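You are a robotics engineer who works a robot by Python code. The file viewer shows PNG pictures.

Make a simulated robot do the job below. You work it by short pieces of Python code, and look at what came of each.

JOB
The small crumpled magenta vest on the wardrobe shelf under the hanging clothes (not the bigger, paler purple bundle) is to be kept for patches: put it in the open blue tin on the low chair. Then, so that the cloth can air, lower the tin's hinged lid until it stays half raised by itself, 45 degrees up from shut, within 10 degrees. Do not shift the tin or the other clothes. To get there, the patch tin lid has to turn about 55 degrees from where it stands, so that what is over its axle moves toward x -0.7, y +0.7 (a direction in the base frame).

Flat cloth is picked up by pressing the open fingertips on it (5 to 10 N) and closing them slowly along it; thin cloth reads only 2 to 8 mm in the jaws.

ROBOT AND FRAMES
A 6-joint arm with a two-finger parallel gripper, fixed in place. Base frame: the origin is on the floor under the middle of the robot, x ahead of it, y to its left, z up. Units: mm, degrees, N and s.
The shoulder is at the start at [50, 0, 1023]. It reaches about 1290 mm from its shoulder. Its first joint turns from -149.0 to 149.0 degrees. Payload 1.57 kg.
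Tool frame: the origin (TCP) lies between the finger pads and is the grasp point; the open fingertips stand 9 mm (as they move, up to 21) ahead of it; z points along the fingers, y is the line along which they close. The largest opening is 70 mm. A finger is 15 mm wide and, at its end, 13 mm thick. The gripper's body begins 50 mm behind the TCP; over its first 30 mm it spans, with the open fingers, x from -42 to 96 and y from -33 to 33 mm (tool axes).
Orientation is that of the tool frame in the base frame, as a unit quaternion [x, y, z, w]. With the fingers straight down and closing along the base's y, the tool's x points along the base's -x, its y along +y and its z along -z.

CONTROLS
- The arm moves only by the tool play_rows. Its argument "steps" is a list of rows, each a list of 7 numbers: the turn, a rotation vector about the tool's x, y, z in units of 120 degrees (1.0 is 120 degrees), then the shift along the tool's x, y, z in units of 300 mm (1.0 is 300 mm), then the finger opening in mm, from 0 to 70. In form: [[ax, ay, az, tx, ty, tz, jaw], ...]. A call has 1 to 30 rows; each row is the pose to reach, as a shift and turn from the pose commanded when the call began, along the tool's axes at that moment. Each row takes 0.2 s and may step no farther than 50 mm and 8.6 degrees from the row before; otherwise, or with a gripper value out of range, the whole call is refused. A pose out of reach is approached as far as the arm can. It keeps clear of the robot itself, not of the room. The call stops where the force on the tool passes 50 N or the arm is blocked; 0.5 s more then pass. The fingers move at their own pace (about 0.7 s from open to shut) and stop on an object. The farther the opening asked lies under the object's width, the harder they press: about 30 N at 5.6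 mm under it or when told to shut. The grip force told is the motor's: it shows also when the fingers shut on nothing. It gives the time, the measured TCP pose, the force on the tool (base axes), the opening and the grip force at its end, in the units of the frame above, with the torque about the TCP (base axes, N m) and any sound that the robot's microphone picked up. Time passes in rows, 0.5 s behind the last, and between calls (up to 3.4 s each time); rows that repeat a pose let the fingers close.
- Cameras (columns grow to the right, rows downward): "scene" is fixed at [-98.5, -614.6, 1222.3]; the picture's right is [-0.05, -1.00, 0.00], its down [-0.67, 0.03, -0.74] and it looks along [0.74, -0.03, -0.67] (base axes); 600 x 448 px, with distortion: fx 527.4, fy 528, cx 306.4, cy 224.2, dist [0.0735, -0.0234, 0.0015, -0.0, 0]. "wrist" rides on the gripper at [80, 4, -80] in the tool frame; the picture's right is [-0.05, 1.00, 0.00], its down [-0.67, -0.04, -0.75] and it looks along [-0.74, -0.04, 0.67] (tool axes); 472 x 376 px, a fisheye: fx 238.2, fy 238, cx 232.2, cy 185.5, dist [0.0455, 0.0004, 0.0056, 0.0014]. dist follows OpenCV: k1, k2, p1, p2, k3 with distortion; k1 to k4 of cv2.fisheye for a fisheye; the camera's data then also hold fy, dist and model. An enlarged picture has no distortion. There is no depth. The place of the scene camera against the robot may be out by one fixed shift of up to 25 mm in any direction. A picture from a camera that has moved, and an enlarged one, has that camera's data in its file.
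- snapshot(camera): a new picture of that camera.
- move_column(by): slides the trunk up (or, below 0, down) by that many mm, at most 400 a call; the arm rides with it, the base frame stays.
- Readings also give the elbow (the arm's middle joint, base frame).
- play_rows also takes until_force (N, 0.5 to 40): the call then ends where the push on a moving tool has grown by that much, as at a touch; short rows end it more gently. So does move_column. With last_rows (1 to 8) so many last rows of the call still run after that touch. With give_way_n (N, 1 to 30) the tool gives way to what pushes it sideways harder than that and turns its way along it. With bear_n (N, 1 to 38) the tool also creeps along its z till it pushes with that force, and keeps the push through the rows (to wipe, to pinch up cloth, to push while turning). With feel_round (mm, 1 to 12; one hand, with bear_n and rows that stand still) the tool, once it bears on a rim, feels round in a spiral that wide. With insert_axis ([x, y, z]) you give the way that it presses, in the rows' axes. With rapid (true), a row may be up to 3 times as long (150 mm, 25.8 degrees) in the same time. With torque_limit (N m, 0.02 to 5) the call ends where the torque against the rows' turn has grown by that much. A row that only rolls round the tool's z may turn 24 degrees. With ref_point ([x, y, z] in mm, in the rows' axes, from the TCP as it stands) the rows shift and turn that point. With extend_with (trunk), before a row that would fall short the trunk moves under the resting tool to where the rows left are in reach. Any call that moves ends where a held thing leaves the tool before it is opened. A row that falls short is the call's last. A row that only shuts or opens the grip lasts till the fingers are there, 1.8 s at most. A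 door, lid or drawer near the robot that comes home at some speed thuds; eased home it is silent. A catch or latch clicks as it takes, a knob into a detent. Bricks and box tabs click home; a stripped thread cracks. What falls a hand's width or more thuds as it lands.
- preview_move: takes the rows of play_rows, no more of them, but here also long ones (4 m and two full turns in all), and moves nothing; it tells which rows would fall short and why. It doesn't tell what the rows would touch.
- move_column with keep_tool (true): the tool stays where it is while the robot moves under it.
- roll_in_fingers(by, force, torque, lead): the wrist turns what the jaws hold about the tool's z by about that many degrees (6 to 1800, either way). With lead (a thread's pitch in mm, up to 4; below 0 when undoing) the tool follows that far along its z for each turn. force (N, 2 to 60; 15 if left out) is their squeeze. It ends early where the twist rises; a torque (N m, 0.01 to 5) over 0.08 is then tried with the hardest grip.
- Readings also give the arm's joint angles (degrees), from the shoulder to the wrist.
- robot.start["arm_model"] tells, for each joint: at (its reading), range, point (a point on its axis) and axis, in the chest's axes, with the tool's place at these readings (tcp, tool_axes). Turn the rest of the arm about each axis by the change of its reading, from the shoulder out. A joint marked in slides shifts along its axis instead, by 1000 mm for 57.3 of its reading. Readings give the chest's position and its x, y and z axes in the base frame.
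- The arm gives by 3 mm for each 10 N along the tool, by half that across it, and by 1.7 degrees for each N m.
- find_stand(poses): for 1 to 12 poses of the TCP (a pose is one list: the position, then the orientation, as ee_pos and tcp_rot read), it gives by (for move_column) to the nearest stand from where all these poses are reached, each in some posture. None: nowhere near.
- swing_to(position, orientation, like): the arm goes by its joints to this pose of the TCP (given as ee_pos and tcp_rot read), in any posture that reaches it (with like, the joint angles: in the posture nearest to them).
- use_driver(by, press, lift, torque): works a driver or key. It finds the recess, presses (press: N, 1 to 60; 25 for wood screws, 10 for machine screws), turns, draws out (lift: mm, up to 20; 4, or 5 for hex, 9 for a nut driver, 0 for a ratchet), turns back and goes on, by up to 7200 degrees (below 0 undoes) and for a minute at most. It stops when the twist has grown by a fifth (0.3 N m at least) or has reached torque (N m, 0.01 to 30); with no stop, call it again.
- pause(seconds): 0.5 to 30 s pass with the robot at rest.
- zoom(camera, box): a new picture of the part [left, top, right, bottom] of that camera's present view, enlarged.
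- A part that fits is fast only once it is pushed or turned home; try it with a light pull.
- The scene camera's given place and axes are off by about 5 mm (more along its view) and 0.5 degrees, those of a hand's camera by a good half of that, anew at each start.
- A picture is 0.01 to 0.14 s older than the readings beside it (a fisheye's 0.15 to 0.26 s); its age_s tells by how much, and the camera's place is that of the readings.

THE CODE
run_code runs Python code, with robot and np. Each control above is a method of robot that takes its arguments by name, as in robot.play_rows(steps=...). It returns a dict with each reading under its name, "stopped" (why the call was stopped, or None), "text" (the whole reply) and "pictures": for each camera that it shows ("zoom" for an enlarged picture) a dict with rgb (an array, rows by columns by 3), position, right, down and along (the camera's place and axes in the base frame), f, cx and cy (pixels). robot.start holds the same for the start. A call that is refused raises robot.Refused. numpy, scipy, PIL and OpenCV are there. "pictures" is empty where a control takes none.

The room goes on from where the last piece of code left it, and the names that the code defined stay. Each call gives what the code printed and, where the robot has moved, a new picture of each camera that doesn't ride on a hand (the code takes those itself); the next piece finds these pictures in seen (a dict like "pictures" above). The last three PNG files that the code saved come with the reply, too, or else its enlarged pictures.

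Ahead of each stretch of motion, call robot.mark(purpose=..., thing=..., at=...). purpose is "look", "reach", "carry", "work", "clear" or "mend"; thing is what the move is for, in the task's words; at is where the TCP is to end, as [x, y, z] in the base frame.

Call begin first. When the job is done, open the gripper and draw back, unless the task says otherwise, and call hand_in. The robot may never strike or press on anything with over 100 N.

Request:
begin()

```text
The code runs in /workdir/runs/start0.
clock: 0.0
ee_pos: [506.4, -446.0, 837.4]
tcp_rot: [-0.001, 1.0, 0.001, 0.0]
force: [0.1, 0.3, 0.3]
torque: [0.01, 0.01, 0.0]
width: 69.6
finger_force: 0.1
joint angles: [44.4, 0.0, 4.5, 4.5, 0.0, -90.0, -44.4]
elbow: [435.9, -376.3, 1019.7]
trunk travel left (down, up): [-518.0, 452.0]
chest position: [-0.6, -0.3, 1022.4]
chest axes: [[1.0, 0.0004, 0.0001], [-0.0004, 1.0, 0.0], [-0.0001, 0.0, 1.0]]
at 0 s; pictures: scene
```

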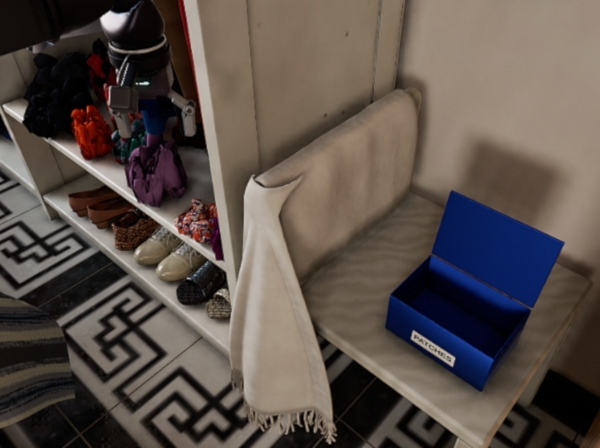

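```python
import json
from PIL import Image
def show(d):
    for k,v in d.items():
        if k not in ('pictures','text'): print(k, v)
show(robot.start)
for k,p in robot.start['pictures'].items():
    print(k,{a:b for a,b in p.items() if a!='rgb'})
w=robot.snapshot(camera='wrist')
print(w['text'])
p=w['pictures']['wrist']
print({a:b for a,b in p.items() if a!='rgb'})
Image.fromarray(p['rgb']).resize((944,752),Image.LANCZOS).save('w0.png')
z=robot.zoom(camera='scene',box=[100,100,300,300])
print({a:b for a,b in z['pictures']['zoom'].items() if a!='rgb'}, z['pictures']['zoom']['rgb'].shape)
Image.fromarray(z['pictures']['zoom']['rgb']).save('z0.png')
z2=robot.zoom(camera='scene',box=[360,170,600,410])
Image.fromarray(z2['pictures']['zoom']['rgb']).save('z1.png')
```

```text
stopped None
clock 0.0
ee_pos [506.4, -446.0, 837.4]
tcp_rot [-0.001, 1.0, 0.001, 0.0]
force [0.1, 0.3, 0.3]
torque [0.01, 0.01, 0.0]
width 69.6
finger_force 0.1
joint angles [44.4, 0.0, 4.5, 4.5, 0.0, -90.0, -44.4]
elbow [435.9, -376.3, 1019.7]
trunk travel left (down, up) [-518.0, 452.0]
chest position [-0.6, -0.3, 1022.4]
chest axes [[1.0, 0.0004, 0.0001], [-0.0004, 1.0, 0.0], [-0.0001, 0.0, 1.0]]
arm_model {'at': [44.38, 0.01, 4.53, 4.53, 0.01, -89.98, -44.41], 'range': [[-147.0, 147.0], [0.0, 0.0], [0.0, 18.0], [0.0, 18.0], [-164.0, 164.0], [-115.0, 115.0], [-172.0, 172.0]], 'point': [[50.1, 0.0, -109.9], [50.1, 0.0, 0.1], [363.9, -307.1, 0.1], [434.8, -376.5, 0.1], [434.8, -376.5, 0.1], [506.2, -446.4, 0.1], [506.3, -446.4, -64.9]], 'axis': [[-0.0001, 0.0, -1.0], [0.0, 0.0, 0.0], [0.7147, -0.6995, -0.0001], [0.7147, -0.6995, -0.0001], [0.7147, -0.6995, -0.0001], [-0.6995, -0.7147, -0.0001], [0.0003, -0.0002, -1.0]], 'slides': [False, False, True, True, False, False, False], 'tcp': [506.3, -446.4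, -186.0], 'tool_axes': [[-1.0, -0.0005, -0.0003], [-0.0005, 1.0, -0.0002], [0.0003, -0.0002, -1.0]]}
scene {'position': array([ -98.5, -614.6, 1222.3]), 'right': array([-0.0455, -0.999 ,  0.    ]), 'down': array([-0.6691,  0.0304, -0.7425]), 'along': array([ 0.7417, -0.0338, -0.6698]), 'f': 527.4, 'cx': 306.4, 'cy': 224.2, 'fy': 528.0, 'dist': array([ 0.0735, -0.0234,  0.0015, -0.    ,  0.    ]), 'model': 'radial', 'age_s': 0.089}
wrist {'position': array([ 425.6, -440.9,  917.4]), 'right': array([0.0509, 0.9987, 0.0011]), 'down': array([ 0.666 , -0.0348,  0.7452]), 'along': array([ 0.7442, -0.0372, -0.6669]), 'f': 238.2, 'cx': 232.2, 'cy': 185.5, 'fy': 238.0, 'dist': array([0.0455, 0.0004, 0.0056, 0.0014]), 'model': 'fisheye', 'age_s': 0.177}
taken
{'position': array([ 425.6, -440.9,  917.4]), 'right': array([0.0509, 0.9987, 0.0011]), 'down': array([ 0.666 , -0.0348,  0.7452]), 'along': array([ 0.7442, -0.0372, -0.6669]), 'f': 238.2, 'cx': 232.2, 'cy': 185.5, 'fy': 238.0, 'dist': array([0.0455, 0.0004, 0.0056, 0.0014]), 'model': 'fisheye', 'age_s': 0.177}
{'position': array([ -98.5, -614.6, 1222.3]), 'right': array([-0.0455, -0.999 ,  0.    ]), 'down': array([-0.6691,  0.0304, -0.7425]), 'along': array([ 0.7417, -0.0338, -0.6698]), 'f': 1182.8, 'cx': 536.1, 'cy': 277.3, 'age_s': 0.089} (447, 600, 3)
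at 0 s; pictures: w0.png, z0.png, z1.png
```

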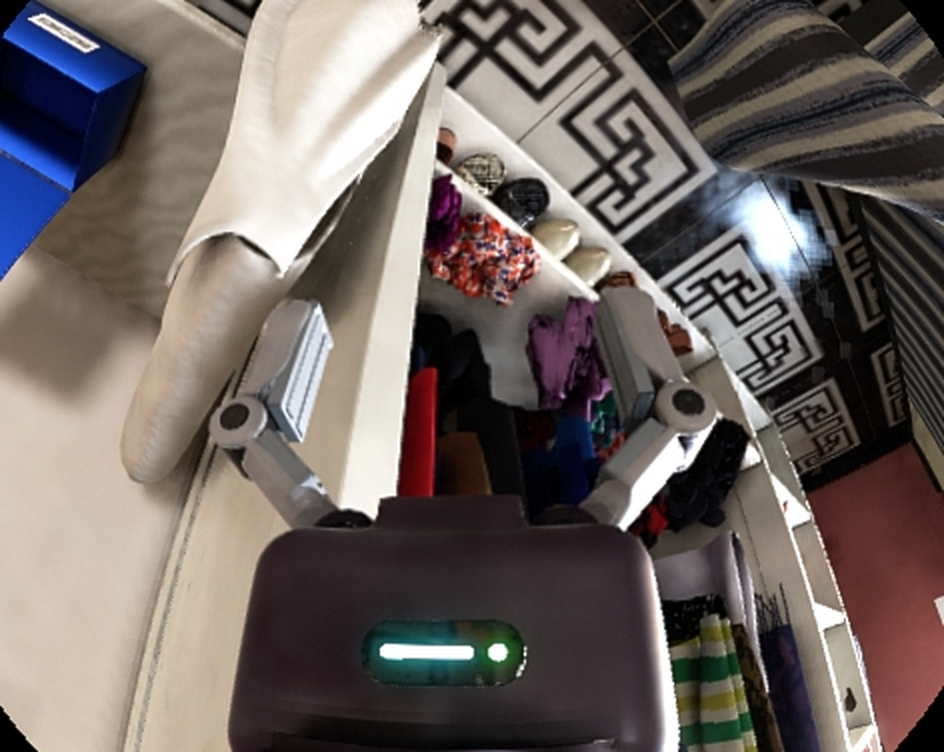

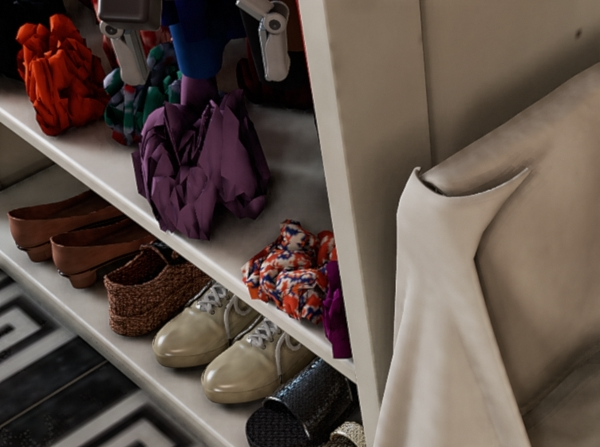

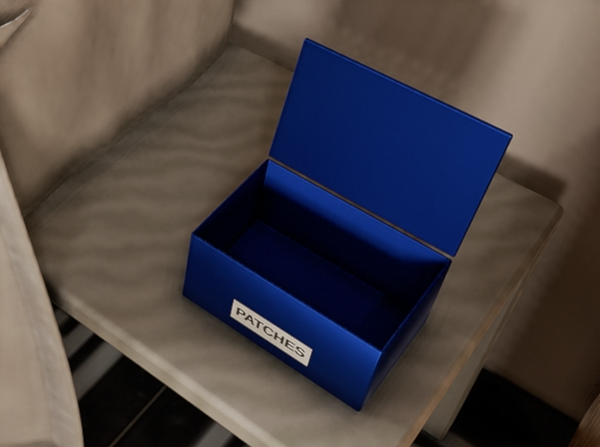

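```python
import cv2
from scipy.spatial.transform import Rotation as R
def ray(p,u,v):
    m=p.get('model')
    K=np.array([[p['f'],0,p['cx']],[0,p.get('fy',p['f']),p['cy']],[0,0,1.]])
    pt=np.array([[[u,v]]],float)
    if m=='fisheye':
        x,y=(u-p['cx'])/p['f'],(v-p['cy'])/p['fy']
        td=np.hypot(x,y); t=td; k=p['dist']
        for _ in range(30):
            t-= (t*(1+k[0]*t**2+k[1]*t**4+k[2]*t**6+k[3]*t**8)-td)/(1+3*k[0]*t**2+5*k[1]*t**4+7*k[2]*t**6+9*k[3]*t**8)
        d=np.array([np.sin(t)*x/max(td,1e-9),np.sin(t)*y/max(td,1e-9),np.cos(t)])
    elif m=='radial':
        x,y=cv2.undistortPoints(pt,K,np.array(p['dist'],float))[0,0]; d=np.array([x,y,1])
    else:
        d=np.array([(u-p['cx'])/p['f'],(v-p['cy'])/p['f'],1])
    D=d[0]*np.array(p['right'])+d[1]*np.array(p['down'])+d[2]*np.array(p['along'])
    return np.array(p['position'],float),D/np.linalg.norm(D)
def proj(p,X):
    X=np.array(X,float)-p['position']
    c=np.array([X@p['right'],X@p['down'],X@p['along']])
    m=p.get('model')
    if m=='fisheye':
        r=np.hypot(c[0],c[1]); t=np.arctan2(r,c[2]); k=p['dist']
        td=t*(1+k[0]*t**2+k[1]*t**4+k[2]*t**6+k[3]*t**8)
        return np.array([p['cx']+p['f']*td*c[0]/r,p['cy']+p['fy']*td*c[1]/r])
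    if m=='radial':
        K=np.array([[p['f'],0,p['cx']],[0,p.get('fy',p['f']),p['cy']],[0,0,1.]])
        return cv2.projectPoints(c[None],np.zeros(3),np.zeros(3),K,np.array(p['dist'],float))[0][0,0]
    return np.array([p['cx']+p['f']*c[0]/c[2],p['cy']+p['f']*c[1]/c[2]])
def tri(*rs):
    A=np.zeros((3,3));b=np.zeros(3)
    for o,d in rs:
        M=np.eye(3)-np.outer(d,d);A+=M;b+=M@o
    X=np.linalg.solve(A,b)
    return X.round(1),[round(float(np.linalg.norm(np.cross(X-o,d))),1) for o,d in rs]
def onz(r,z):
    o,d=r; return (o+d*(z-o[2])/d[2]).round(1)
def Z(cam,box,name=None):
    p=robot.zoom(camera=cam,box=box)['pictures']['zoom']
    if name:
        Image.fromarray(p['rgb']).save(name)
    return p
S0=robot.start['pictures']['scene']; W0=w['pictures']['wrist']
zs1=z['pictures']['zoom']; zs2=z2['pictures']['zoom']
zw1=Z('wrist',[190,55,310,175],'zw1.png')
zw2=Z('wrist',[0,0,130,150],'zw2.png')
zs3=Z('scene',[165,180,255,280],'zs3.png')
for p in (zw1,zw2,zs3): print({a:b for a,b in p.items() if a!='rgb'},p['rgb'].shape)
```

```text
{'position': array([ 425.6, -440.9,  917.4]), 'right': array([0.0509, 0.9987, 0.0011]), 'down': array([ 0.666 , -0.0348,  0.7452]), 'along': array([ 0.7442, -0.0372, -0.6669]), 'f': 816.9, 'cx': 164.6, 'cy': 507.9, 'age_s': 0.177} (472, 472, 3)
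{'position': array([ 425.6, -440.9,  917.4]), 'right': array([0.0509, 0.9987, 0.0011]), 'down': array([ 0.666 , -0.0348,  0.7452]), 'along': array([ 0.7442, -0.0372, -0.6669]), 'f': 237.7, 'cx': 509.5, 'cy': 509.5, 'age_s': 0.177} (472, 472, 3)
{'position': array([ -98.5, -614.6, 1222.3]), 'right': array([-0.0455, -0.999 ,  0.    ]), 'down': array([-0.6691,  0.0304, -0.7425]), 'along': array([ 0.7417, -0.0338, -0.6698]), 'f': 2362.7, 'cx': 729.9, 'cy': 197.5, 'age_s': 0.089} (447, 600, 3)
at 0 s; pictures: zw1.png, zw2.png, zs3.png
```

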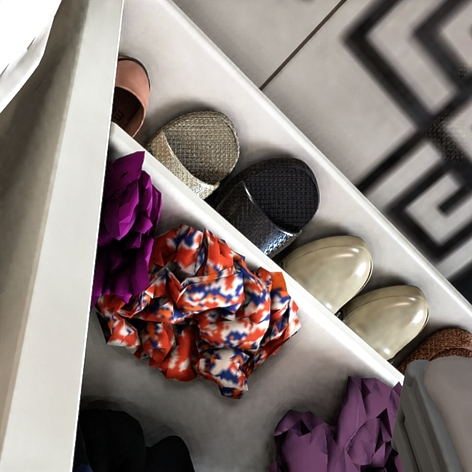

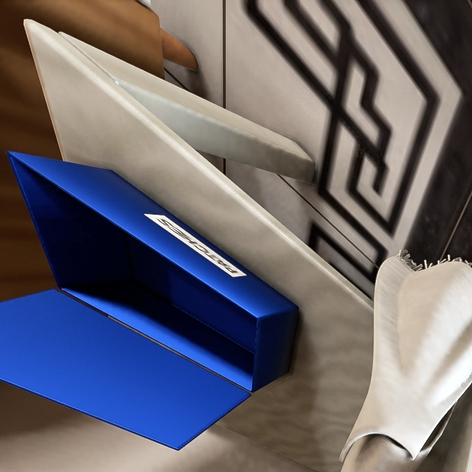

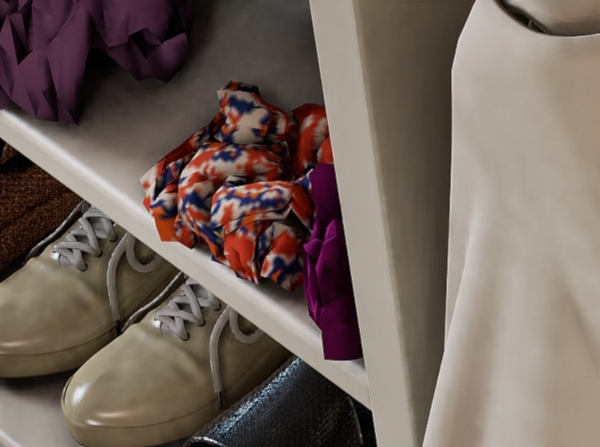

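```python
pairs={'FLt':((192,233),(257,317)),'FRt':((381,351),(8,152)),'BRt':((451,259),(60,289)),'BLt':((269,158),(252,392)),'FLb':((183,295),(298,307)),'lidL':((306,39),(178,449)),
'labTL':((234,299),(247,275)),'labTR':((312,349),(144,214))}
T={}
for k,(a,b) in pairs.items():
    T[k],e=tri(ray(zs2,*a),ray(zw2,*b)); print(k,T[k],e)
print(np.linalg.norm(T['FLt']-T['FRt']),np.linalg.norm(T['FLt']-T['BLt']),np.linalg.norm(T['lidL']-T['BLt']))
# vest front tip
print('vest tip',tri(ray(zs3,325,358),ray(zw1,143,152)))
print('pattern left',tri(ray(zs3,142,180),ray(zw1,299,322)))
print('pattern back',tri(ray(zs3,232,82),ray(zw1,238,398)))
print('towel',tri(ray(zs1,417,168),ray(W0,281/2,277/2)), tri(ray(zs1,529,169),ray(W0,168/2,286/2)))
```

```text
FLt [ 476.7 -777.9  527.9] [8.3, 8.3]
FRt [ 348.6 -912.9  523.1] [8.6, 8.6]
BRt [  439.4 -1004.7   522. ] [9.3, 9.3]
BLt [ 569.2 -870.   524.5] [9.3, 9.3]
FLb [ 478.2 -779.5  436.1] [7.2, 7.2]
lidL [ 588.2 -888.5  656.3] [9.4, 9.4]
labTL [ 442.9 -813.4  465.5] [14.8, 14.8]
labTR [ 384.5 -873.9  476.1] [8.2, 8.2]
186.165652041401 130.5764909928277 134.44139987369957
vest tip (array([ 630. , -466.3,  474.3]), [4.2, 4.2])
pattern left (array([ 732.6, -375.6,  492.4]), [3.6, 3.6])
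pattern back (array([ 778.7, -414.3,  510.4]), [4.6, 4.6])
towel (array([ 579.7, -556.9,  710.4]), [7.0, 7.0]) (array([ 580. , -637.9,  706.4]), [6.6, 6.6])
at 0 s; pictures: none, as the robot has not moved
```

```python
zs4=Z('scene',[90,50,210,150])
from PIL import ImageDraw
def mark(p,pts,name,scale=2):
    im=Image.fromarray(p['rgb']); im=im.resize((im.width*scale,im.height*scale),Image.LANCZOS); d=ImageDraw.Draw(im)
    for X in pts:
        u,v=(proj(p,X)+0.5)*scale-0.5
        d.ellipse([u-2,v-2,u+2,v+2],outline=(0,255,0))
    im.save(name)
c=np.array([506.4,-446,837.4])
pts=[c+np.array([dx,dy,-9]) for dx in(-7.5,7.5) for dy in(-47.8,-34.8,34.8,47.8)]
mark(zs4,pts,'a.png')
mark(W0,pts,'b.png')
print([proj(zs4,X).round(0)*2 for X in pts])
```

```text
[array([994., 854.]), array([906., 856.]), array([430., 868.]), array([340., 870.]), array([1004.,  798.]), array([918., 800.]), array([450., 812.]), array([362., 814.])]
at 0 s; pictures: a.png, b.png
```

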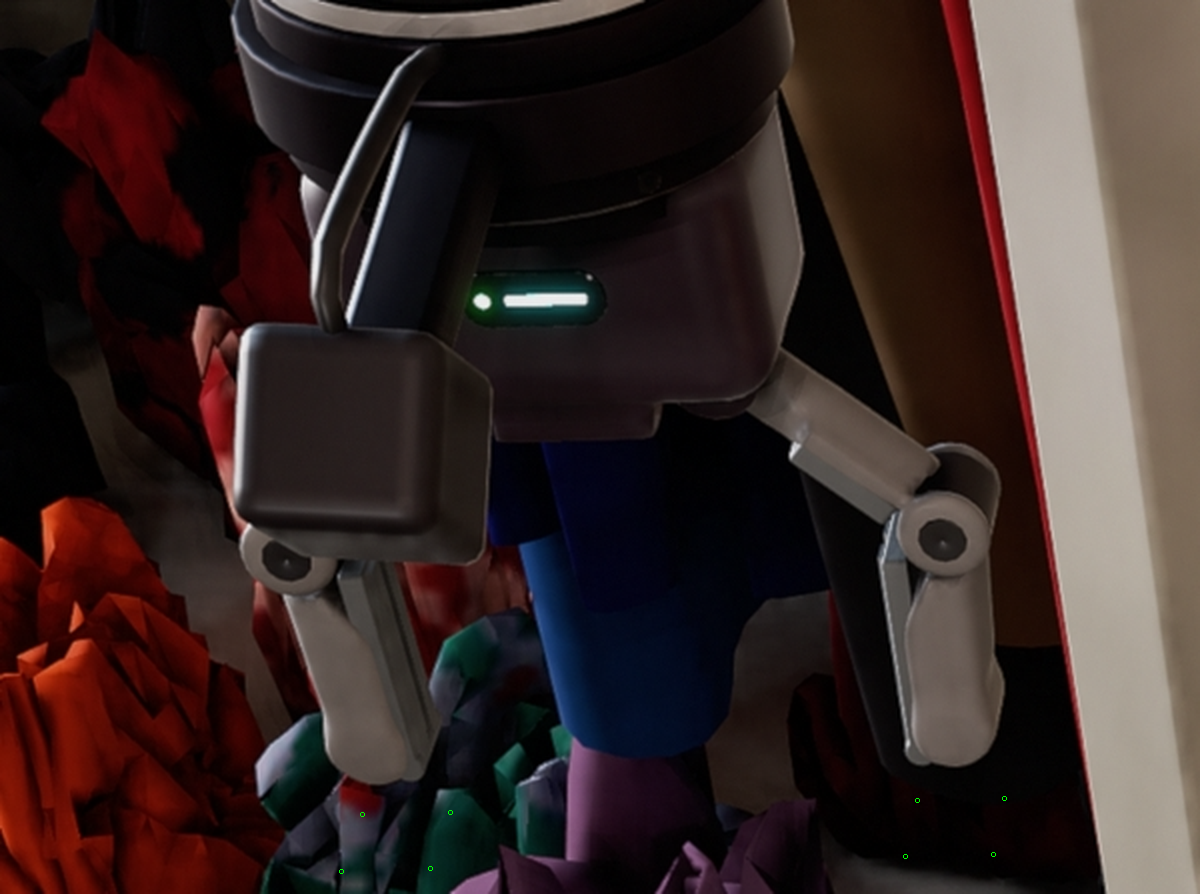

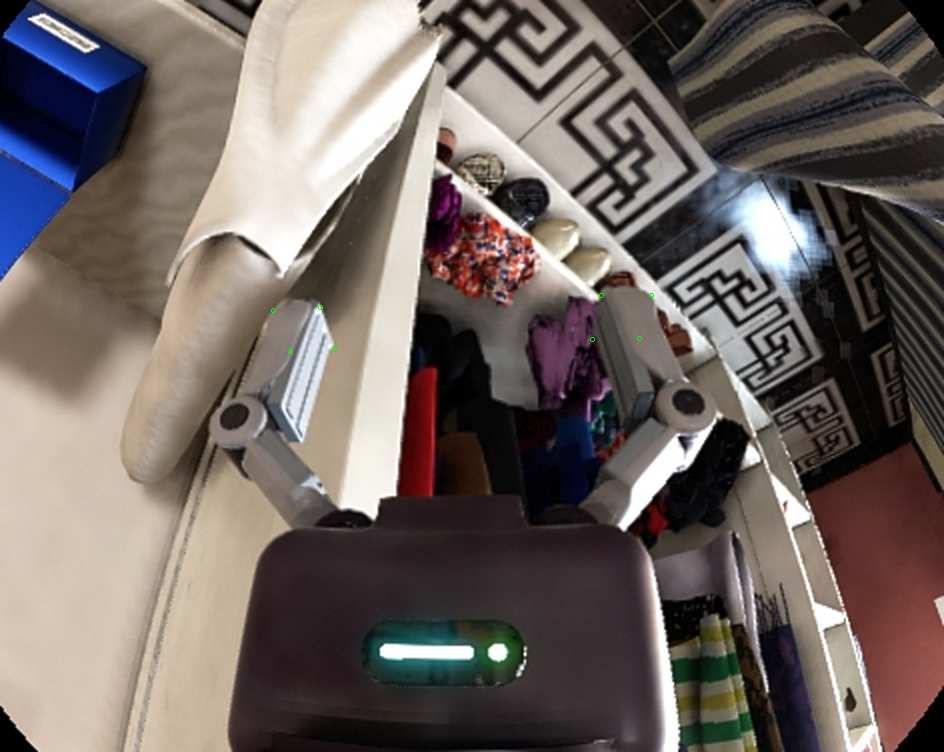

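```python
from scipy.optimize import least_squares
def shifted(p,s):
    q=dict(p); q['position']=np.array(p['position'])+s; return q
corr=[(zs2,a,zw2,b) for k,(a,b) in pairs.items() if not k.startswith('lab')]
corr+=[(zs3,(325,358),zw1,(143,152)),(zs1,(417,168),W0,(140.5,138.5)),(zs1,(529,169),W0,(84,143))]
def res(s):
    r=[]
    for p,a,q,b in corr:
        o1,d1=ray(shifted(p,s),*a);o2,d2=ray(q,*b); n=np.cross(d1,d2); r.append((o1-o2)@n/np.linalg.norm(n)/3)
    P=shifted(zs4,s)
    r+=list((proj(P,c+[-6,34.8,-8])-np.array([418,778])/2)/4)
    r+=list((proj(P,c+[-6,-34.8,-8])-np.array([910,763])/2)/4)
    r+=list(s/15)
    return np.array(r)
f=least_squares(res,np.zeros(3)); print(f.x,f.fun.round(2))
SS=f.x
def ab(X): X=np.array(X); return np.array([(X[0]-X[1])/2**.5,(X[0]+X[1])/2**.5,X[2]]).round(1)
def xy(a,b,z): return np.array([(a+b)/2**.5,(b-a)/2**.5,z])
for k,(a,b) in pairs.items():
    T[k],e=tri(ray(shifted(zs2,SS),*a),ray(zw2,*b)); print(k,T[k],ab(T[k]),e)
for p,a,q,b in corr[-3:]:
    X,e=tri(ray(shifted(p,SS),*a),ray(q,*b)); print(X,ab(X),e)
def vline(r1,r2):
    (o1,d1),(o2,d2)=r1,r2
    t=np.linalg.solve(np.array([d1[:2],-d2[:2]]).T,(o2-o1)[:2]); X=o1+t[0]*d1
    return X.round(1),ab(X),(o2+t[1]*d2)[2].round(0)
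s3=shifted(zs3,SS); s1=shifted(zs1,SS)
print('inner',vline(ray(s3,310,0),ray(zw1,122,0)),vline(ray(s3,376,440),ray(zw1,73,470)))
print('outer',vline(ray(s3,356,0),ray(zw1,86,0)),vline(ray(s3,412,440),ray(zw1,3,470)))
# shelf front edge: planes
def plane(p,a,b):
    o,d1=ray(p,*a);_,d2=ray(p,*b);n=np.cross(d1,d2);return o,n/np.linalg.norm(n)
def pline(P1,P2,near):
    d=np.cross(P1[1],P2[1]);d/=np.linalg.norm(d)
    X=np.linalg.solve(np.array([P1[1],P2[1],d]),[P1[1]@P1[0],P2[1]@P2[0],d@near]);return X.round(1),ab(X),d.round(3)
print(pline(plane(s3,(0,137),(370,408)),plane(zw1,(112,122),(402,373)),np.array([630,-466,474])))
```

```text
[ 10.358439     6.43383123 -22.51205195] [-1.61 -1.68 -1.75 -1.76 -1.13 -1.46 -0.57 -0.44  0.18  1.08 -1.78  0.92
 -1.41  0.69  0.43 -1.5 ]
FLt [ 473.  -770.2  529.2] [ 879.1 -210.2  529.2] [2.4, 2.4]
FRt [ 347.1 -900.1  527.3] [ 881.9 -391.   527.3] [2.5, 2.5]
BRt [ 435.7 -988.7  526.6] [1007.2 -391.   526.6] [2.6, 2.6]
BLt [ 563.2 -859.1  527.1] [1005.7 -209.2  527.1] [2.6, 2.6]
FLb [ 474.9 -772.   438.7] [ 881.7 -210.1  438.7] [1.7, 1.7]
lidL [ 580.6 -875.5  657.1] [1029.6 -208.5  657.1] [2.2, 2.2]
labTL [ 440.  -804.8  468.3] [ 880.2 -258.   468.3] [9.0, 9.0]
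labTR [ 382.3 -862.8  480.5] [ 880.4 -339.8  480.5] [2.4, 2.4]
[ 635.2 -464.1  459.2] [777.3 121.  459.2] [0.9, 0.9]
[ 578.3 -555.   703.3] [801.4  16.5 703.3] [0.7, 0.7]
[ 575.  -633.5  703.2] [854.5 -41.4 703.2] [0.3, 0.3]
inner (array([ 627.9, -482.7,  659.7]), array([785.3, 102.7, 659.7]), np.float64(219.0)) (array([ 627.3, -483. ,  414.7]), array([785.1, 102.1, 414.7]), np.float64(717.0))
outer (array([ 606.7, -503.1,  675.1]), array([784.7,  73.3, 675.1]), np.float64(288.0)) (array([ 609. , -501.7,  434.1]), array([785.3,  75.8, 434.1]), np.float64(734.0))
(array([ 634.7, -470.8,  440.8]), array([781.7, 115.9, 440.8]), array([-0.701, -0.713,  0.004]))
at 0 s; pictures: none, as the robot has not moved
```

```python
zb1=shifted(Z('scene',[0,270,180,448],'zb1.png'),SS)
zb2=Z('wrist',[320,0,472,152],'zb2.png')
zb3=Z('wrist',[185,140,315,270],'zb3.png')
```

```text
at 0 s; pictures: zb1.png, zb2.png, zb3.png
```

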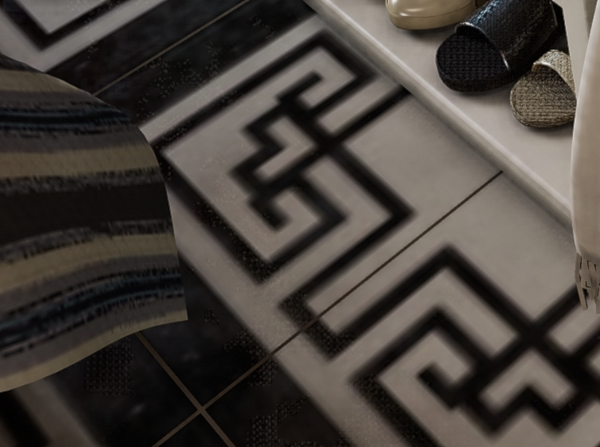

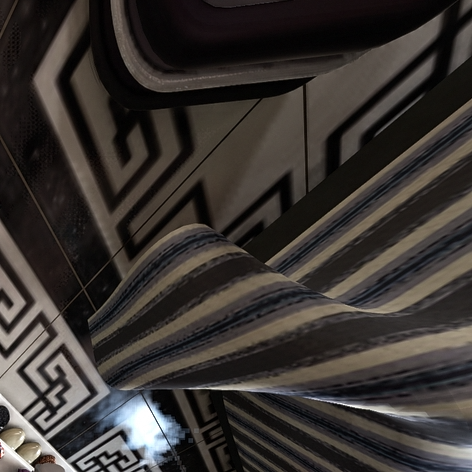

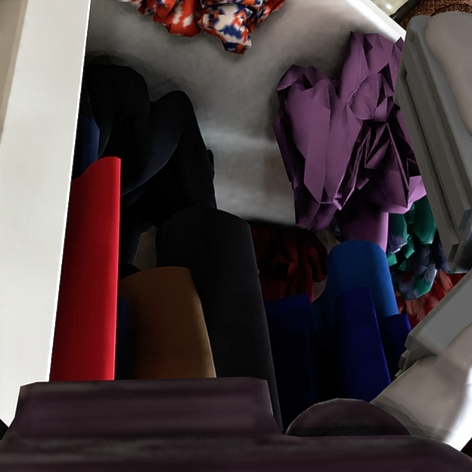

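```python
s4=shifted(zs4,SS)
def pt(*rs):
    X,e=tri(*rs); print(X,ab(X),e); return X
pt(ray(zb1,187,318),ray(zb2,89,320))
pt(ray(zb1,140,130),ray(zb2,111,389))
print('blue bottom'); pt(ray(s4,650/2,755/2),ray(zb3,355,241))
print('black bottom'); pt(ray(s4,950/2,795/2),ray(zb3,195,208))
print('brown bottom'); pt(ray(s4,1020/2,647/2),ray(zb3,160,267))
print('red edge',vline(ray(s4,950/2,10/2),ray(zb3,120,160)))
for zz in (900,800,750,700,650):
    print(zz,ab(onz(ray(zb3,120,158),zz)),ab(onz(ray(zb3,160,267),zz)))
```

```text
[590.4 -99.7  73.5] [488.  347.   73.5] [4.3, 4.3]
[739.5 -31.4 172.8] [545.1 500.7 172.8] [16.7, 16.7]
blue bottom
[ 860.7 -341.1  603.1] [849.8 367.4 603.1] [0.6, 0.6]
black bottom
[ 705.3 -442.4  692.4] [811.5 185.9 692.4] [1.9, 1.9]
brown bottom
[ 709.9 -458.6  721.2] [826.3 177.7 721.2] [0.8, 0.8]
red edge (array([ 663. , -472.1,  867.8]), array([802.6, 135. , 867.8]), np.float64(703.0))
900 [628.    0.9 900. ] [631.7   5.9 900. ]
800 [716.1  68.5 800. ] [741.2 102.4 800. ]
750 [760.1 102.3 750. ] [795.9 150.6 750. ]
700 [804.1 136.1 700. ] [850.5 198.8 700. ]
650 [848.1 169.8 650. ] [905.2 247.1 650. ]
at 0 s; pictures: none, as the robot has not moved
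```

```python
A=np.array([1,-1,0])/2**.5; B=np.array([1,1,0])/2**.5; U=np.array([0,0,1.])
def V(a,b,z): return a*A+b*B+z*U
def frame(zdir,xhint):
    zz=np.array(zdir,float); zz/=np.linalg.norm(zz)
    xx=xhint-(xhint@zz)*zz; xx/=np.linalg.norm(xx)
    return R.from_matrix(np.array([xx,np.cross(zz,xx),zz]).T)
cur={'p':np.array(robot.start['ee_pos'],float),'R':R.from_quat(robot.start['tcp_rot']),'jaw':70}
def upd(r):
    cur['p']=np.array(r['ee_pos'],float); cur['R']=R.from_quat(r['tcp_rot'])
    print('stopped',r['stopped'],'| ab',ab(cur['p']),'F',r['force'],'Tq',r['torque'],'w',r['width'],r['finger_force'],'j',r['joint angles'],'chest',r['chest position'],'t',r['clock'])
    return r
def row(p,Rt,jaw):
    rv=(cur['R'].inv()*Rt).as_rotvec(degrees=True)/120
    t=cur['R'].inv().apply(p-cur['p'])/300
    return [float(x) for x in (*rv,*t,jaw)]
def path(wps,step=40,ang=7.5,ease=True):
    # wps: list of (p,R,jaw); piecewise linear, evenly timed
    P=[(cur['p'],cur['R'],cur['jaw'])]+list(wps)
    L=[max(np.linalg.norm(b[0]-a[0])/step,np.degrees((a[1].inv()*b[1]).magnitude())/ang,1e-6) for a,b in zip(P,P[1:])]
    C=np.r_[0,np.cumsum(L)]; n=int(np.ceil(C[-1]*(1.15 if ease else 1)))
    out=[]
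    for i in range(1,n+1):
        u=i/n
        if ease: u=0.7*u+0.3*(3*u*u-2*u**3)
        s=u*C[-1]; k=min(np.searchsorted(C,s,side='right')-1,len(L)-1); f=(s-C[k])/L[k]
        a,b=P[k],P[k+1]
        out.append(row(a[0]+f*(b[0]-a[0]),a[1]*R.from_rotvec(f*(a[1].inv()*b[1]).as_rotvec()),a[2]+f*(b[2]-a[2])))
    return out
t=np.radians(35)
Rl=frame(V(np.sin(t),-0.12,-np.cos(t)),V(-1,0.35,-0.5))
pl=V(690,175,600)
rows=path([(pl,Rl,70)])
print(len(rows))
print(robot.preview_move(steps=rows)['text'])
print(robot.find_stand(poses=[list(pl)+list(Rl.as_quat())])['text'])
```

```text
12
would fall short: row 1, 2, 3, 4, 5, 6, 7, 8, 9, 10, 11, 12 (row 1: the arm can't take that pose from this posture; short by 17.0 mm and 4.0 degrees; no clear posture reaches the last pose from here; with extend_with the robot looks for a place from which the rows are in reach)
by: None
at 0 s; pictures: scene
```

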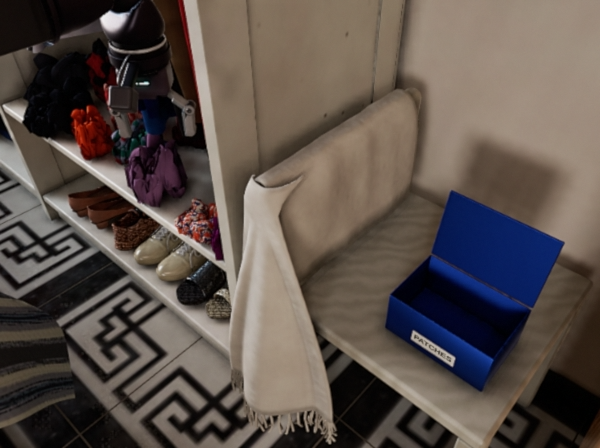

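```python
p0=cur['p'];R0=cur['R']
for nm,rows in {'down10':[row(p0-U*10,R0,70)],'down5s':[row(p0-U*5*i,R0,70) for i in range(1,21)],'down20s':[row(p0-U*20*i,R0,70) for i in range(1,13)],'up20s':[row(p0+U*20*i,R0,70) for i in range(1,13)],'horiz':[row(p0+B*20*i,R0,70) for i in range(1,6)],
  'tilt':[row(p0,R.from_rotvec(-B*np.radians(5*i))*R0,70) for i in range(1,9)]}.items():
    print(nm,robot.preview_move(steps=rows)['text'])
for dz in (0,-30,-100,-200,-237):
    print(dz,robot.find_stand(poses=[list(p0+U*dz)+list(R0.as_quat())])['text'])
```

```text
down10 would fall short: row 1 (row 1: the arm can't take that pose from this posture; short by 10.0 mm and 0.0 degrees; no clear posture reaches the last pose from here; with extend_with the robot looks for a place from which the rows are in reach)
down5s would fall short: row 1, 2, 3, 4, 5, 6, 7, 8, 9, 10, 11, 12, 13, 14, 15, 16, 17, 18, 19, 20 (row 1: the arm can't take that pose from this posture; short by 5.0 mm and 0.0 degrees; the last pose is in reach with the trunk moved by -100.0 mm; with extend_with the robot looks for a place from which the rows are in reach)
down20s would fall short: row 1, 2, 3, 4, 5, 6, 7, 8, 9, 10, 11, 12 (row 1: the arm can't take that pose from this posture; short by 20.0 mm and 0.0 degrees; no clear posture reaches the last pose from here; with extend_with the robot looks for a place from which the rows are in reach)
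up20s would fall short: row 1, 2, 3, 4, 5, 6, 7, 8, 9, 10, 11, 12 (row 1: the arm can't take that pose from this posture; short by 20.0 mm and 0.0 degrees; no clear posture reaches the last pose from here; with extend_with the robot looks for a place from which the rows are in reach)
horiz every row is in reach
tilt would fall short: row 3, 4, 5, 6, 7, 8 (row 3: the arm can't take that pose from this posture; short by 3.0 mm and 6.0 degrees; no clear posture reaches the last pose from here; with extend_with the robot looks for a place from which the rows are in reach)
0 by: 0.0
-30 by: None
-100 by: -100.0
-200 by: -200.0
-237 by: None
at 0 s; pictures: scene
```

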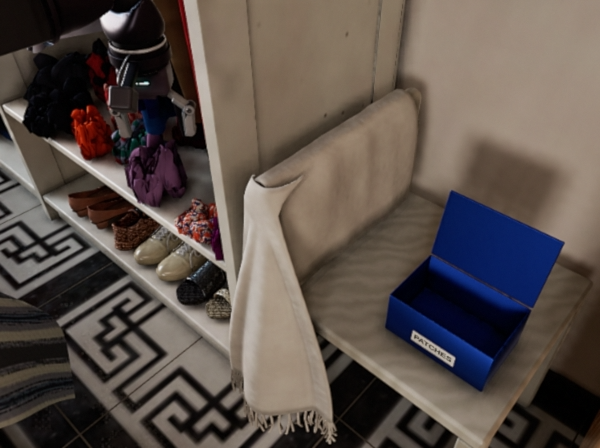

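```python
LW=186.0
def Wof(p,Rt): return p-LW*Rt.apply([0,0,1])
def wpath(wps,step=40,ang=7.5,ease=True):
    # wps: list of ((a,b) of wrist centre, R, jaw); the wrist height stays
    W0_=Wof(cur['p'],cur['R'])
    P=[(W0_,cur['R'],cur['jaw'])]+[(V(w[0],w[1],W0_[2]),r,j) for w,r,j in wps]
    L=[]
    for a,b in zip(P,P[1:]):
        ta=a[0]+LW*a[1].apply([0,0,1]); tb=b[0]+LW*b[1].apply([0,0,1])
        L.append(max(np.linalg.norm(tb-ta)/step,np.linalg.norm(b[0]-a[0])/step,np.degrees((a[1].inv()*b[1]).magnitude())/ang,1e-6))
    C=np.r_[0,np.cumsum(L)]; n=max(1,int(np.ceil(C[-1]*(1.15 if ease else 1))))
    out=[]
    for i in range(1,n+1):
        u=i/n
        if ease: u=0.7*u+0.3*(3*u*u-2*u**3)
        s=u*C[-1]; k=min(np.searchsorted(C,s,side='right')-1,len(L)-1); f=(s-C[k])/L[k]
        a,b=P[k],P[k+1]
        Rt=a[1]*R.from_rotvec(f*(a[1].inv()*b[1]).as_rotvec())
        out.append(row(a[0]+f*(b[0]-a[0])+LW*Rt.apply([0,0,1]),Rt,float(np.clip(a[2]+f*(b[2]-a[2]),0,70))))
    return out
def play(rows,**k):
    r=upd(robot.play_rows(steps=rows,**k)); cur['jaw']=rows[-1][6]; return r
def col(by,**k): return upd(robot.move_column(by=float(by),**k))
def snap(name=None):
    p=robot.snapshot(camera='wrist')['pictures']['wrist']
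    if name: Image.fromarray(p['rgb']).resize((944,752),Image.LANCZOS).save(name)
    return p
t=np.radians(38)
Rl=frame(V(np.sin(t),-0.10,-np.cos(t)),V(-1,0.1,-0.5))
rows=wpath([((570,185),Rl,70)])
print(len(rows),robot.preview_move(steps=rows)['text'])
Wl=V(570,185,800); tl=Wl+LW*Rl.apply([0,0,1]); print(ab(tl))
robot.mark(purpose='reach',thing='small crumpled magenta vest',at=[float(x) for x in tl])
play(rows)
col(-222)
W1=snap('w1.png')
```

```text
10 every row is in reach
[683.9 166.5 654.2]
stopped None | ab [682.1 166.5 876.9] F [0.4, 0.1, -0.5] Tq [0.0, -0.01, 0.01] w 69.6 0.0 j [29.3, 0.0, 2.1, 2.1, -18.6, -55.8, 27.7] chest [-0.6, -0.3, 1022.8] t 2.6
stopped None | ab [683.5 166.5 653.6] F [0.4, 1.3, 0.1] Tq [-0.04, -0.01, 0.01] w 69.6 0.1 j [29.4, 0.0, 2.1, 2.1, -18.6, -55.7, 27.5] chest [-0.6, 0.8, 800.5] t 5.7
at 6 s; pictures: scene, w1.png
```

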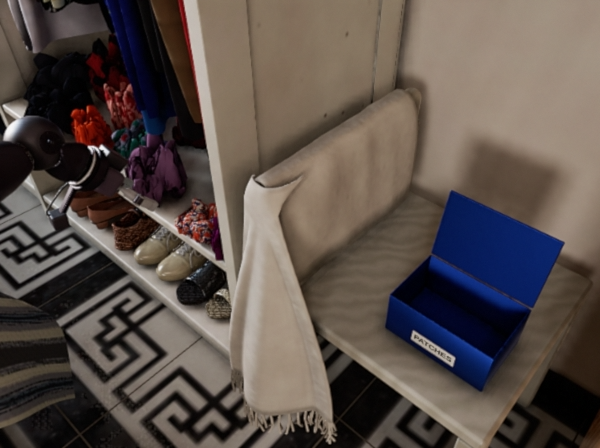

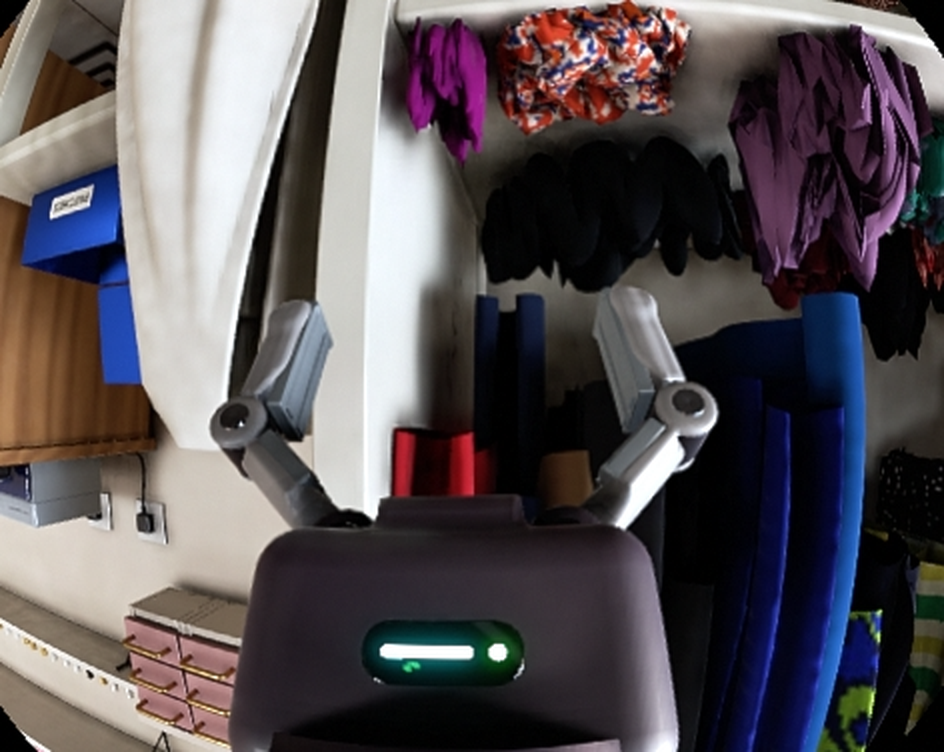

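```python
zv1=Z('wrist',[180,0,280,100])
Image.fromarray(zv1['rgb']).resize((944,944),Image.LANCZOS).save('zv1.png')
print({a:b for a,b in zv1.items() if a!='rgb'}, ab(zv1['position']))
zsg=shifted(Z('scene',[0,100,200,250]),SS)
Image.fromarray(zsg['rgb']).resize((1200,894),Image.LANCZOS).save('zsg.png')
```

```text
{'position': array([ 535.2, -273.7,  667.8]), 'right': array([ 0.8114,  0.5845, -0.0028]), 'down': array([ 0.0377, -0.0475,  0.9981]), 'along': array([ 0.5833, -0.81  , -0.0606]), 'f': 799.0, 'cx': 245.1, 'cy': 769.9, 'age_s': 0.185} [572.  184.9 667.8]
at 6 s; pictures: zv1.png, zsg.png
```

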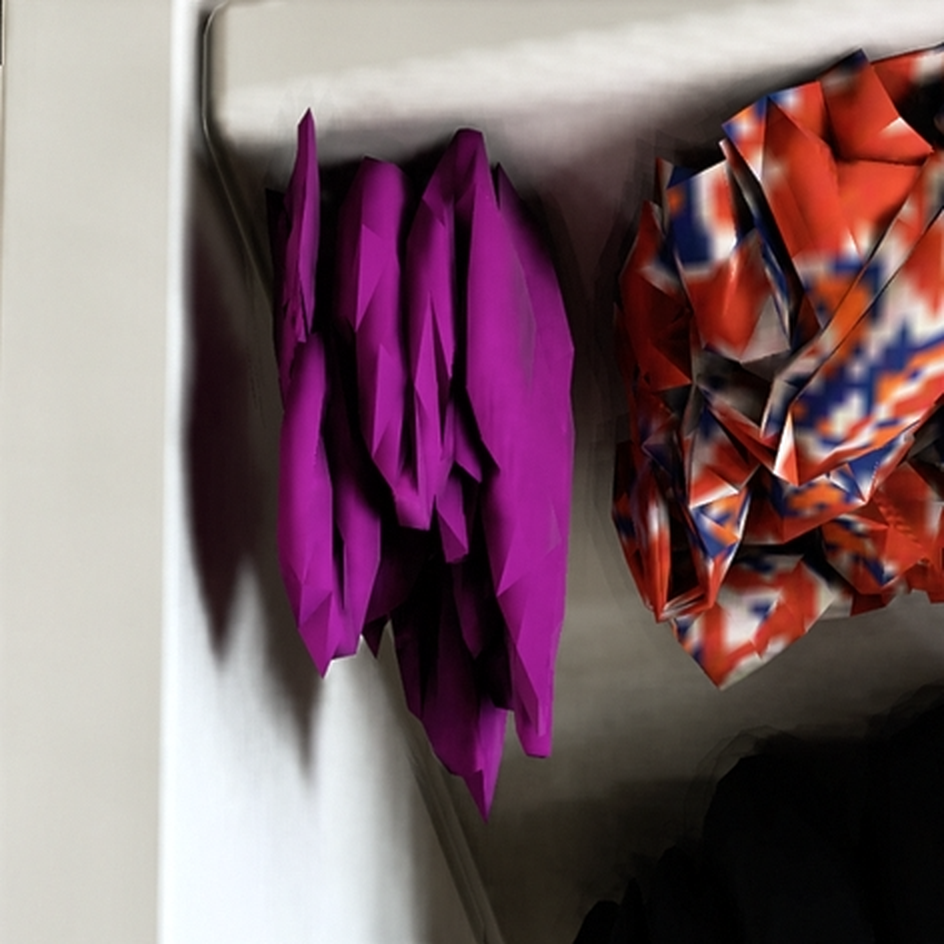

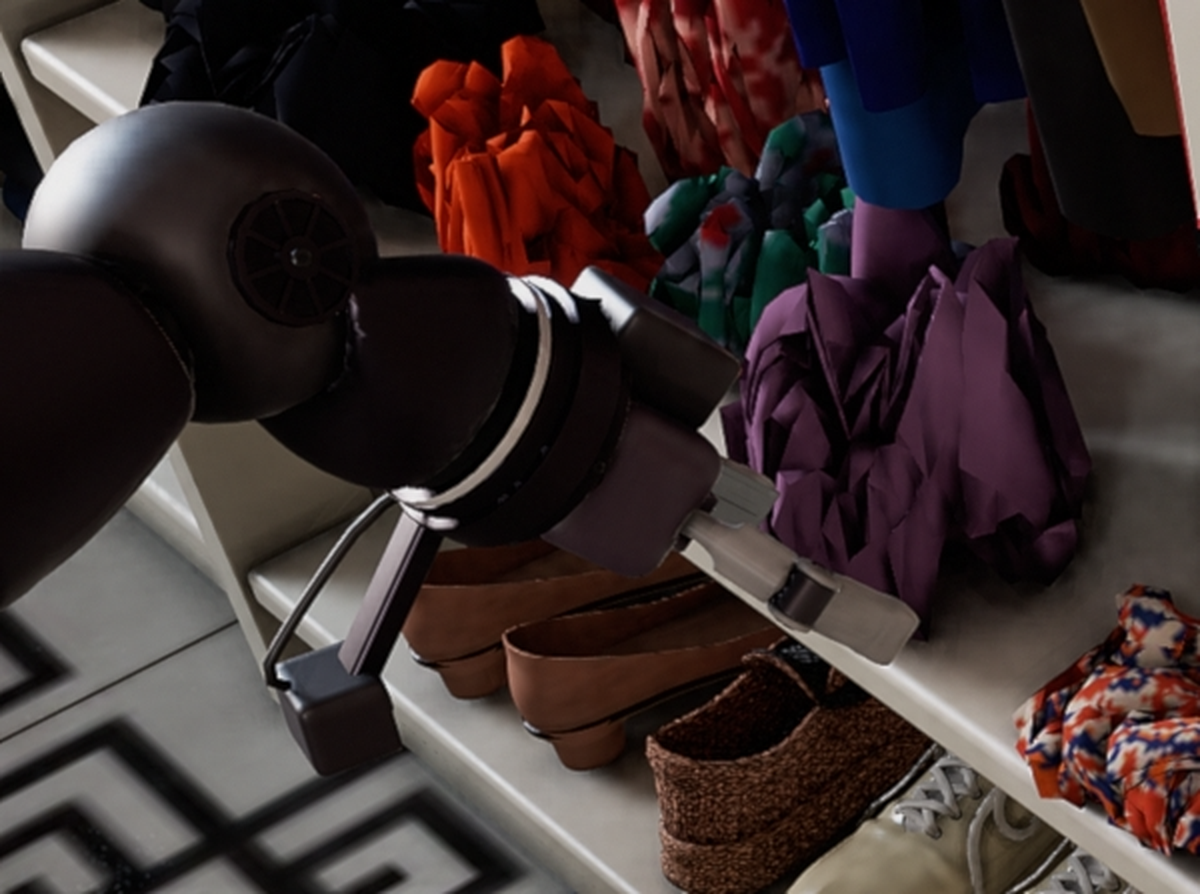

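```python
def r2(p,u,v): return ray(p,(u+0.5)/2-0.5,(v+0.5)/2-0.5)
def ona(r,a):
    o,d=r; return ab(o+d*(a-o@A)/(d@A))
def onb(r,b):
    o,d=r; return ab(o+d*(b-o@B)/(d@B))
print('inner',vline(r2(zv1,160,900),ray(zw1,73,470)),vline(r2(zv1,160,900),ray(s3,376,440)))
print('outer',vline(r2(W1,318,300),ray(zw1,3,470)))
print('shelf top edge',pline(plane(zv1,(110,68),(470,10)),plane(zw1,(112,122),(402,373)),np.array([630,-466,474])))
print('shelf low edge',pline(plane(s3,(0,137),(370,408)),plane(zw1,(112,122),(402,373)),np.array([630,-466,474])))
for nm,uv in {'tipA':(467,130),'tipB':(309,108),'tipC':(372,157),'tipD':(498,165)}.items():
    print(nm); pt(r2(zv1,*uv),ray(zw1,143,152)); pt(r2(zv1,*uv),ray(s3,325,358))
print('top'); 
for uv in [(486,822),(540,757),(325,678)]:
    pt(r2(zv1,*uv),ray(s3,318,165)); 
print('pattern back'); pt(r2(zv1,720,688),ray(s3,310,103))
for uv in [(265,190),(278,520),(574,350),(570,540),(612,510),(615,300),(655,160),(220,140),(420,750)]:
    print(uv,[ona(r2(zv1,*uv),a) for a in (785,810,840,870)], ab(onz(r2(zv1,*uv),462)))
```

```text
inner (array([ 627. , -482.9,  562.3]), array([784.8, 101.9, 562.3]), np.float64(718.0)) (array([ 627.1, -483. ,  562.2]), array([785. , 101.9, 562.2]), np.float64(415.0))
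outer (array([ 608.5, -501.6,  618.3]), array([785. ,  75.7, 618.3]), np.float64(735.0))
shelf top edge (array([ 630.8, -466.7,  456.5]), array([776.1, 116. , 456.5]), array([0.699, 0.715, 0.004]))
shelf low edge (array([ 634.7, -470.8,  440.8]), array([781.7, 115.9, 440.8]), array([-0.701, -0.713,  0.004]))
tipA
[ 656.5 -463.3  435.6] [791.8 136.6 435.6] [10.0, 10.0]
[ 662.9 -461.1  436.8] [794.8 142.7 436.8] [3.9, 3.9]
tipB
[ 639.2 -463.7  450.1] [779.9 124.1 450.1] [0.2, 0.2]
[ 640.  -463.1  452.6] [780.  125.1 452.6] [1.7, 1.7]
tipC
[ 644.7 -463.4  450.2] [783.5 128.2 450.2] [5.3, 5.3]
[ 648.4 -463.3  449.6] [786.1 130.9 449.6] [2.4, 2.4]
tipD
[ 658.3 -462.3  438.8] [792.4 138.6 438.8] [13.1, 13.1]
[ 667.3 -461.2  436.3] [798.  145.7 436.3] [6.8, 6.8]
top
[ 672.7 -468.1  541. ] [806.7 144.7 541. ] [1.9, 1.9]
[ 682.7 -466.   530. ] [812.3 153.2 530. ] [0.2, 0.2]
[ 652.6 -468.3  540. ] [792.6 130.3 540. ] [12.2, 12.2]
pattern back
[ 720.5 -458.2  519.8] [833.5 185.5 519.8] [10.4, 10.4]
(265, 190) [array([785. , 116.2, 456.7]), array([810. , 108.2, 431.9]), array([840. ,  98.5, 402.1]), array([870. ,  88.8, 372.4])] [779.6 118.  462. ]
(278, 520) [array([785. , 118.8, 507.2]), array([810. , 111. , 488.4]), array([840. , 101.7, 465.8]), array([870. ,  92.4, 443.2])] [845.  100.1 462. ]
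(574, 350) [array([785. , 161.6, 487.2]), array([810. , 158.9, 466. ]), array([840. , 155.6, 440.6]), array([870. , 152.3, 415.2])] [814.7 158.4 462. ]
(570, 540) [array([785. , 161.1, 515. ]), array([810. , 158.3, 497. ]), array([840. , 154.9, 475.5]), array([870. , 151.5, 454. ])] [858.8 152.8 462. ]
(612, 510) [array([785. , 166.9, 511.3]), array([810. , 164.8, 492.9]), array([840. , 162.3, 470.9]), array([870. , 159.8, 448.8])] [852.1 161.2 462. ]
(615, 300) [array([785. , 167.4, 480.6]), array([810. , 165.3, 458.7]), array([840. , 162.9, 432.3]), array([870. , 160.4, 406. ])] [806.2 165.7 462. ]
(655, 160) [array([785. , 173.1, 460.8]), array([810. , 171.7, 436.5]), array([840. , 170. , 407.3]), array([870. , 168.3, 378.1])] [783.8 173.1 462. ]
(220, 140) [array([785. , 109.3, 447.8]), array([810. , 100.4, 422. ]), array([840. ,  89.7, 391. ]), array([870. ,  79.1, 360.1])] [771.3 114.1 462. ]
(420, 750) [array([785. , 139.9, 543.3]), array([810. , 134.6, 528.7]), array([840. , 128.2, 511.2]), array([870. , 121.9, 493.7])] [924.2 110.5 462. ]
at 6 s; pictures: none, as the robot has not moved
```

```python
robot.mark(purpose='reach',thing='small crumpled magenta vest',at=[float(x) for x in cur['p']-U*135])
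col(-135)
W2=snap('w2.png')
u,v=proj(W2,V(805,138,495)); print(u,v)
zv2=Z('wrist',[int(u-45),int(v-50),int(u+55),int(v+50)])
Image.fromarray(zv2['rgb']).resize((944,944),Image.LANCZOS).save('zv2.png')
print(ab(zv2['position']))
```

```text
stopped None | ab [684.8 165.7 520.9] F [0.3, 0.6, 0.1] Tq [0.01, -0.02, 0.0] w 69.6 0.1 j [29.4, 0.0, 2.2, 2.2, -18.6, -55.7, 27.5] chest [-0.1, -0.7, 664.9] t 7.7
223.36543979429632 160.91112401520252
[572.9 184.7 533.6]
at 8 s; pictures: scene, w2.png, zv2.png
```

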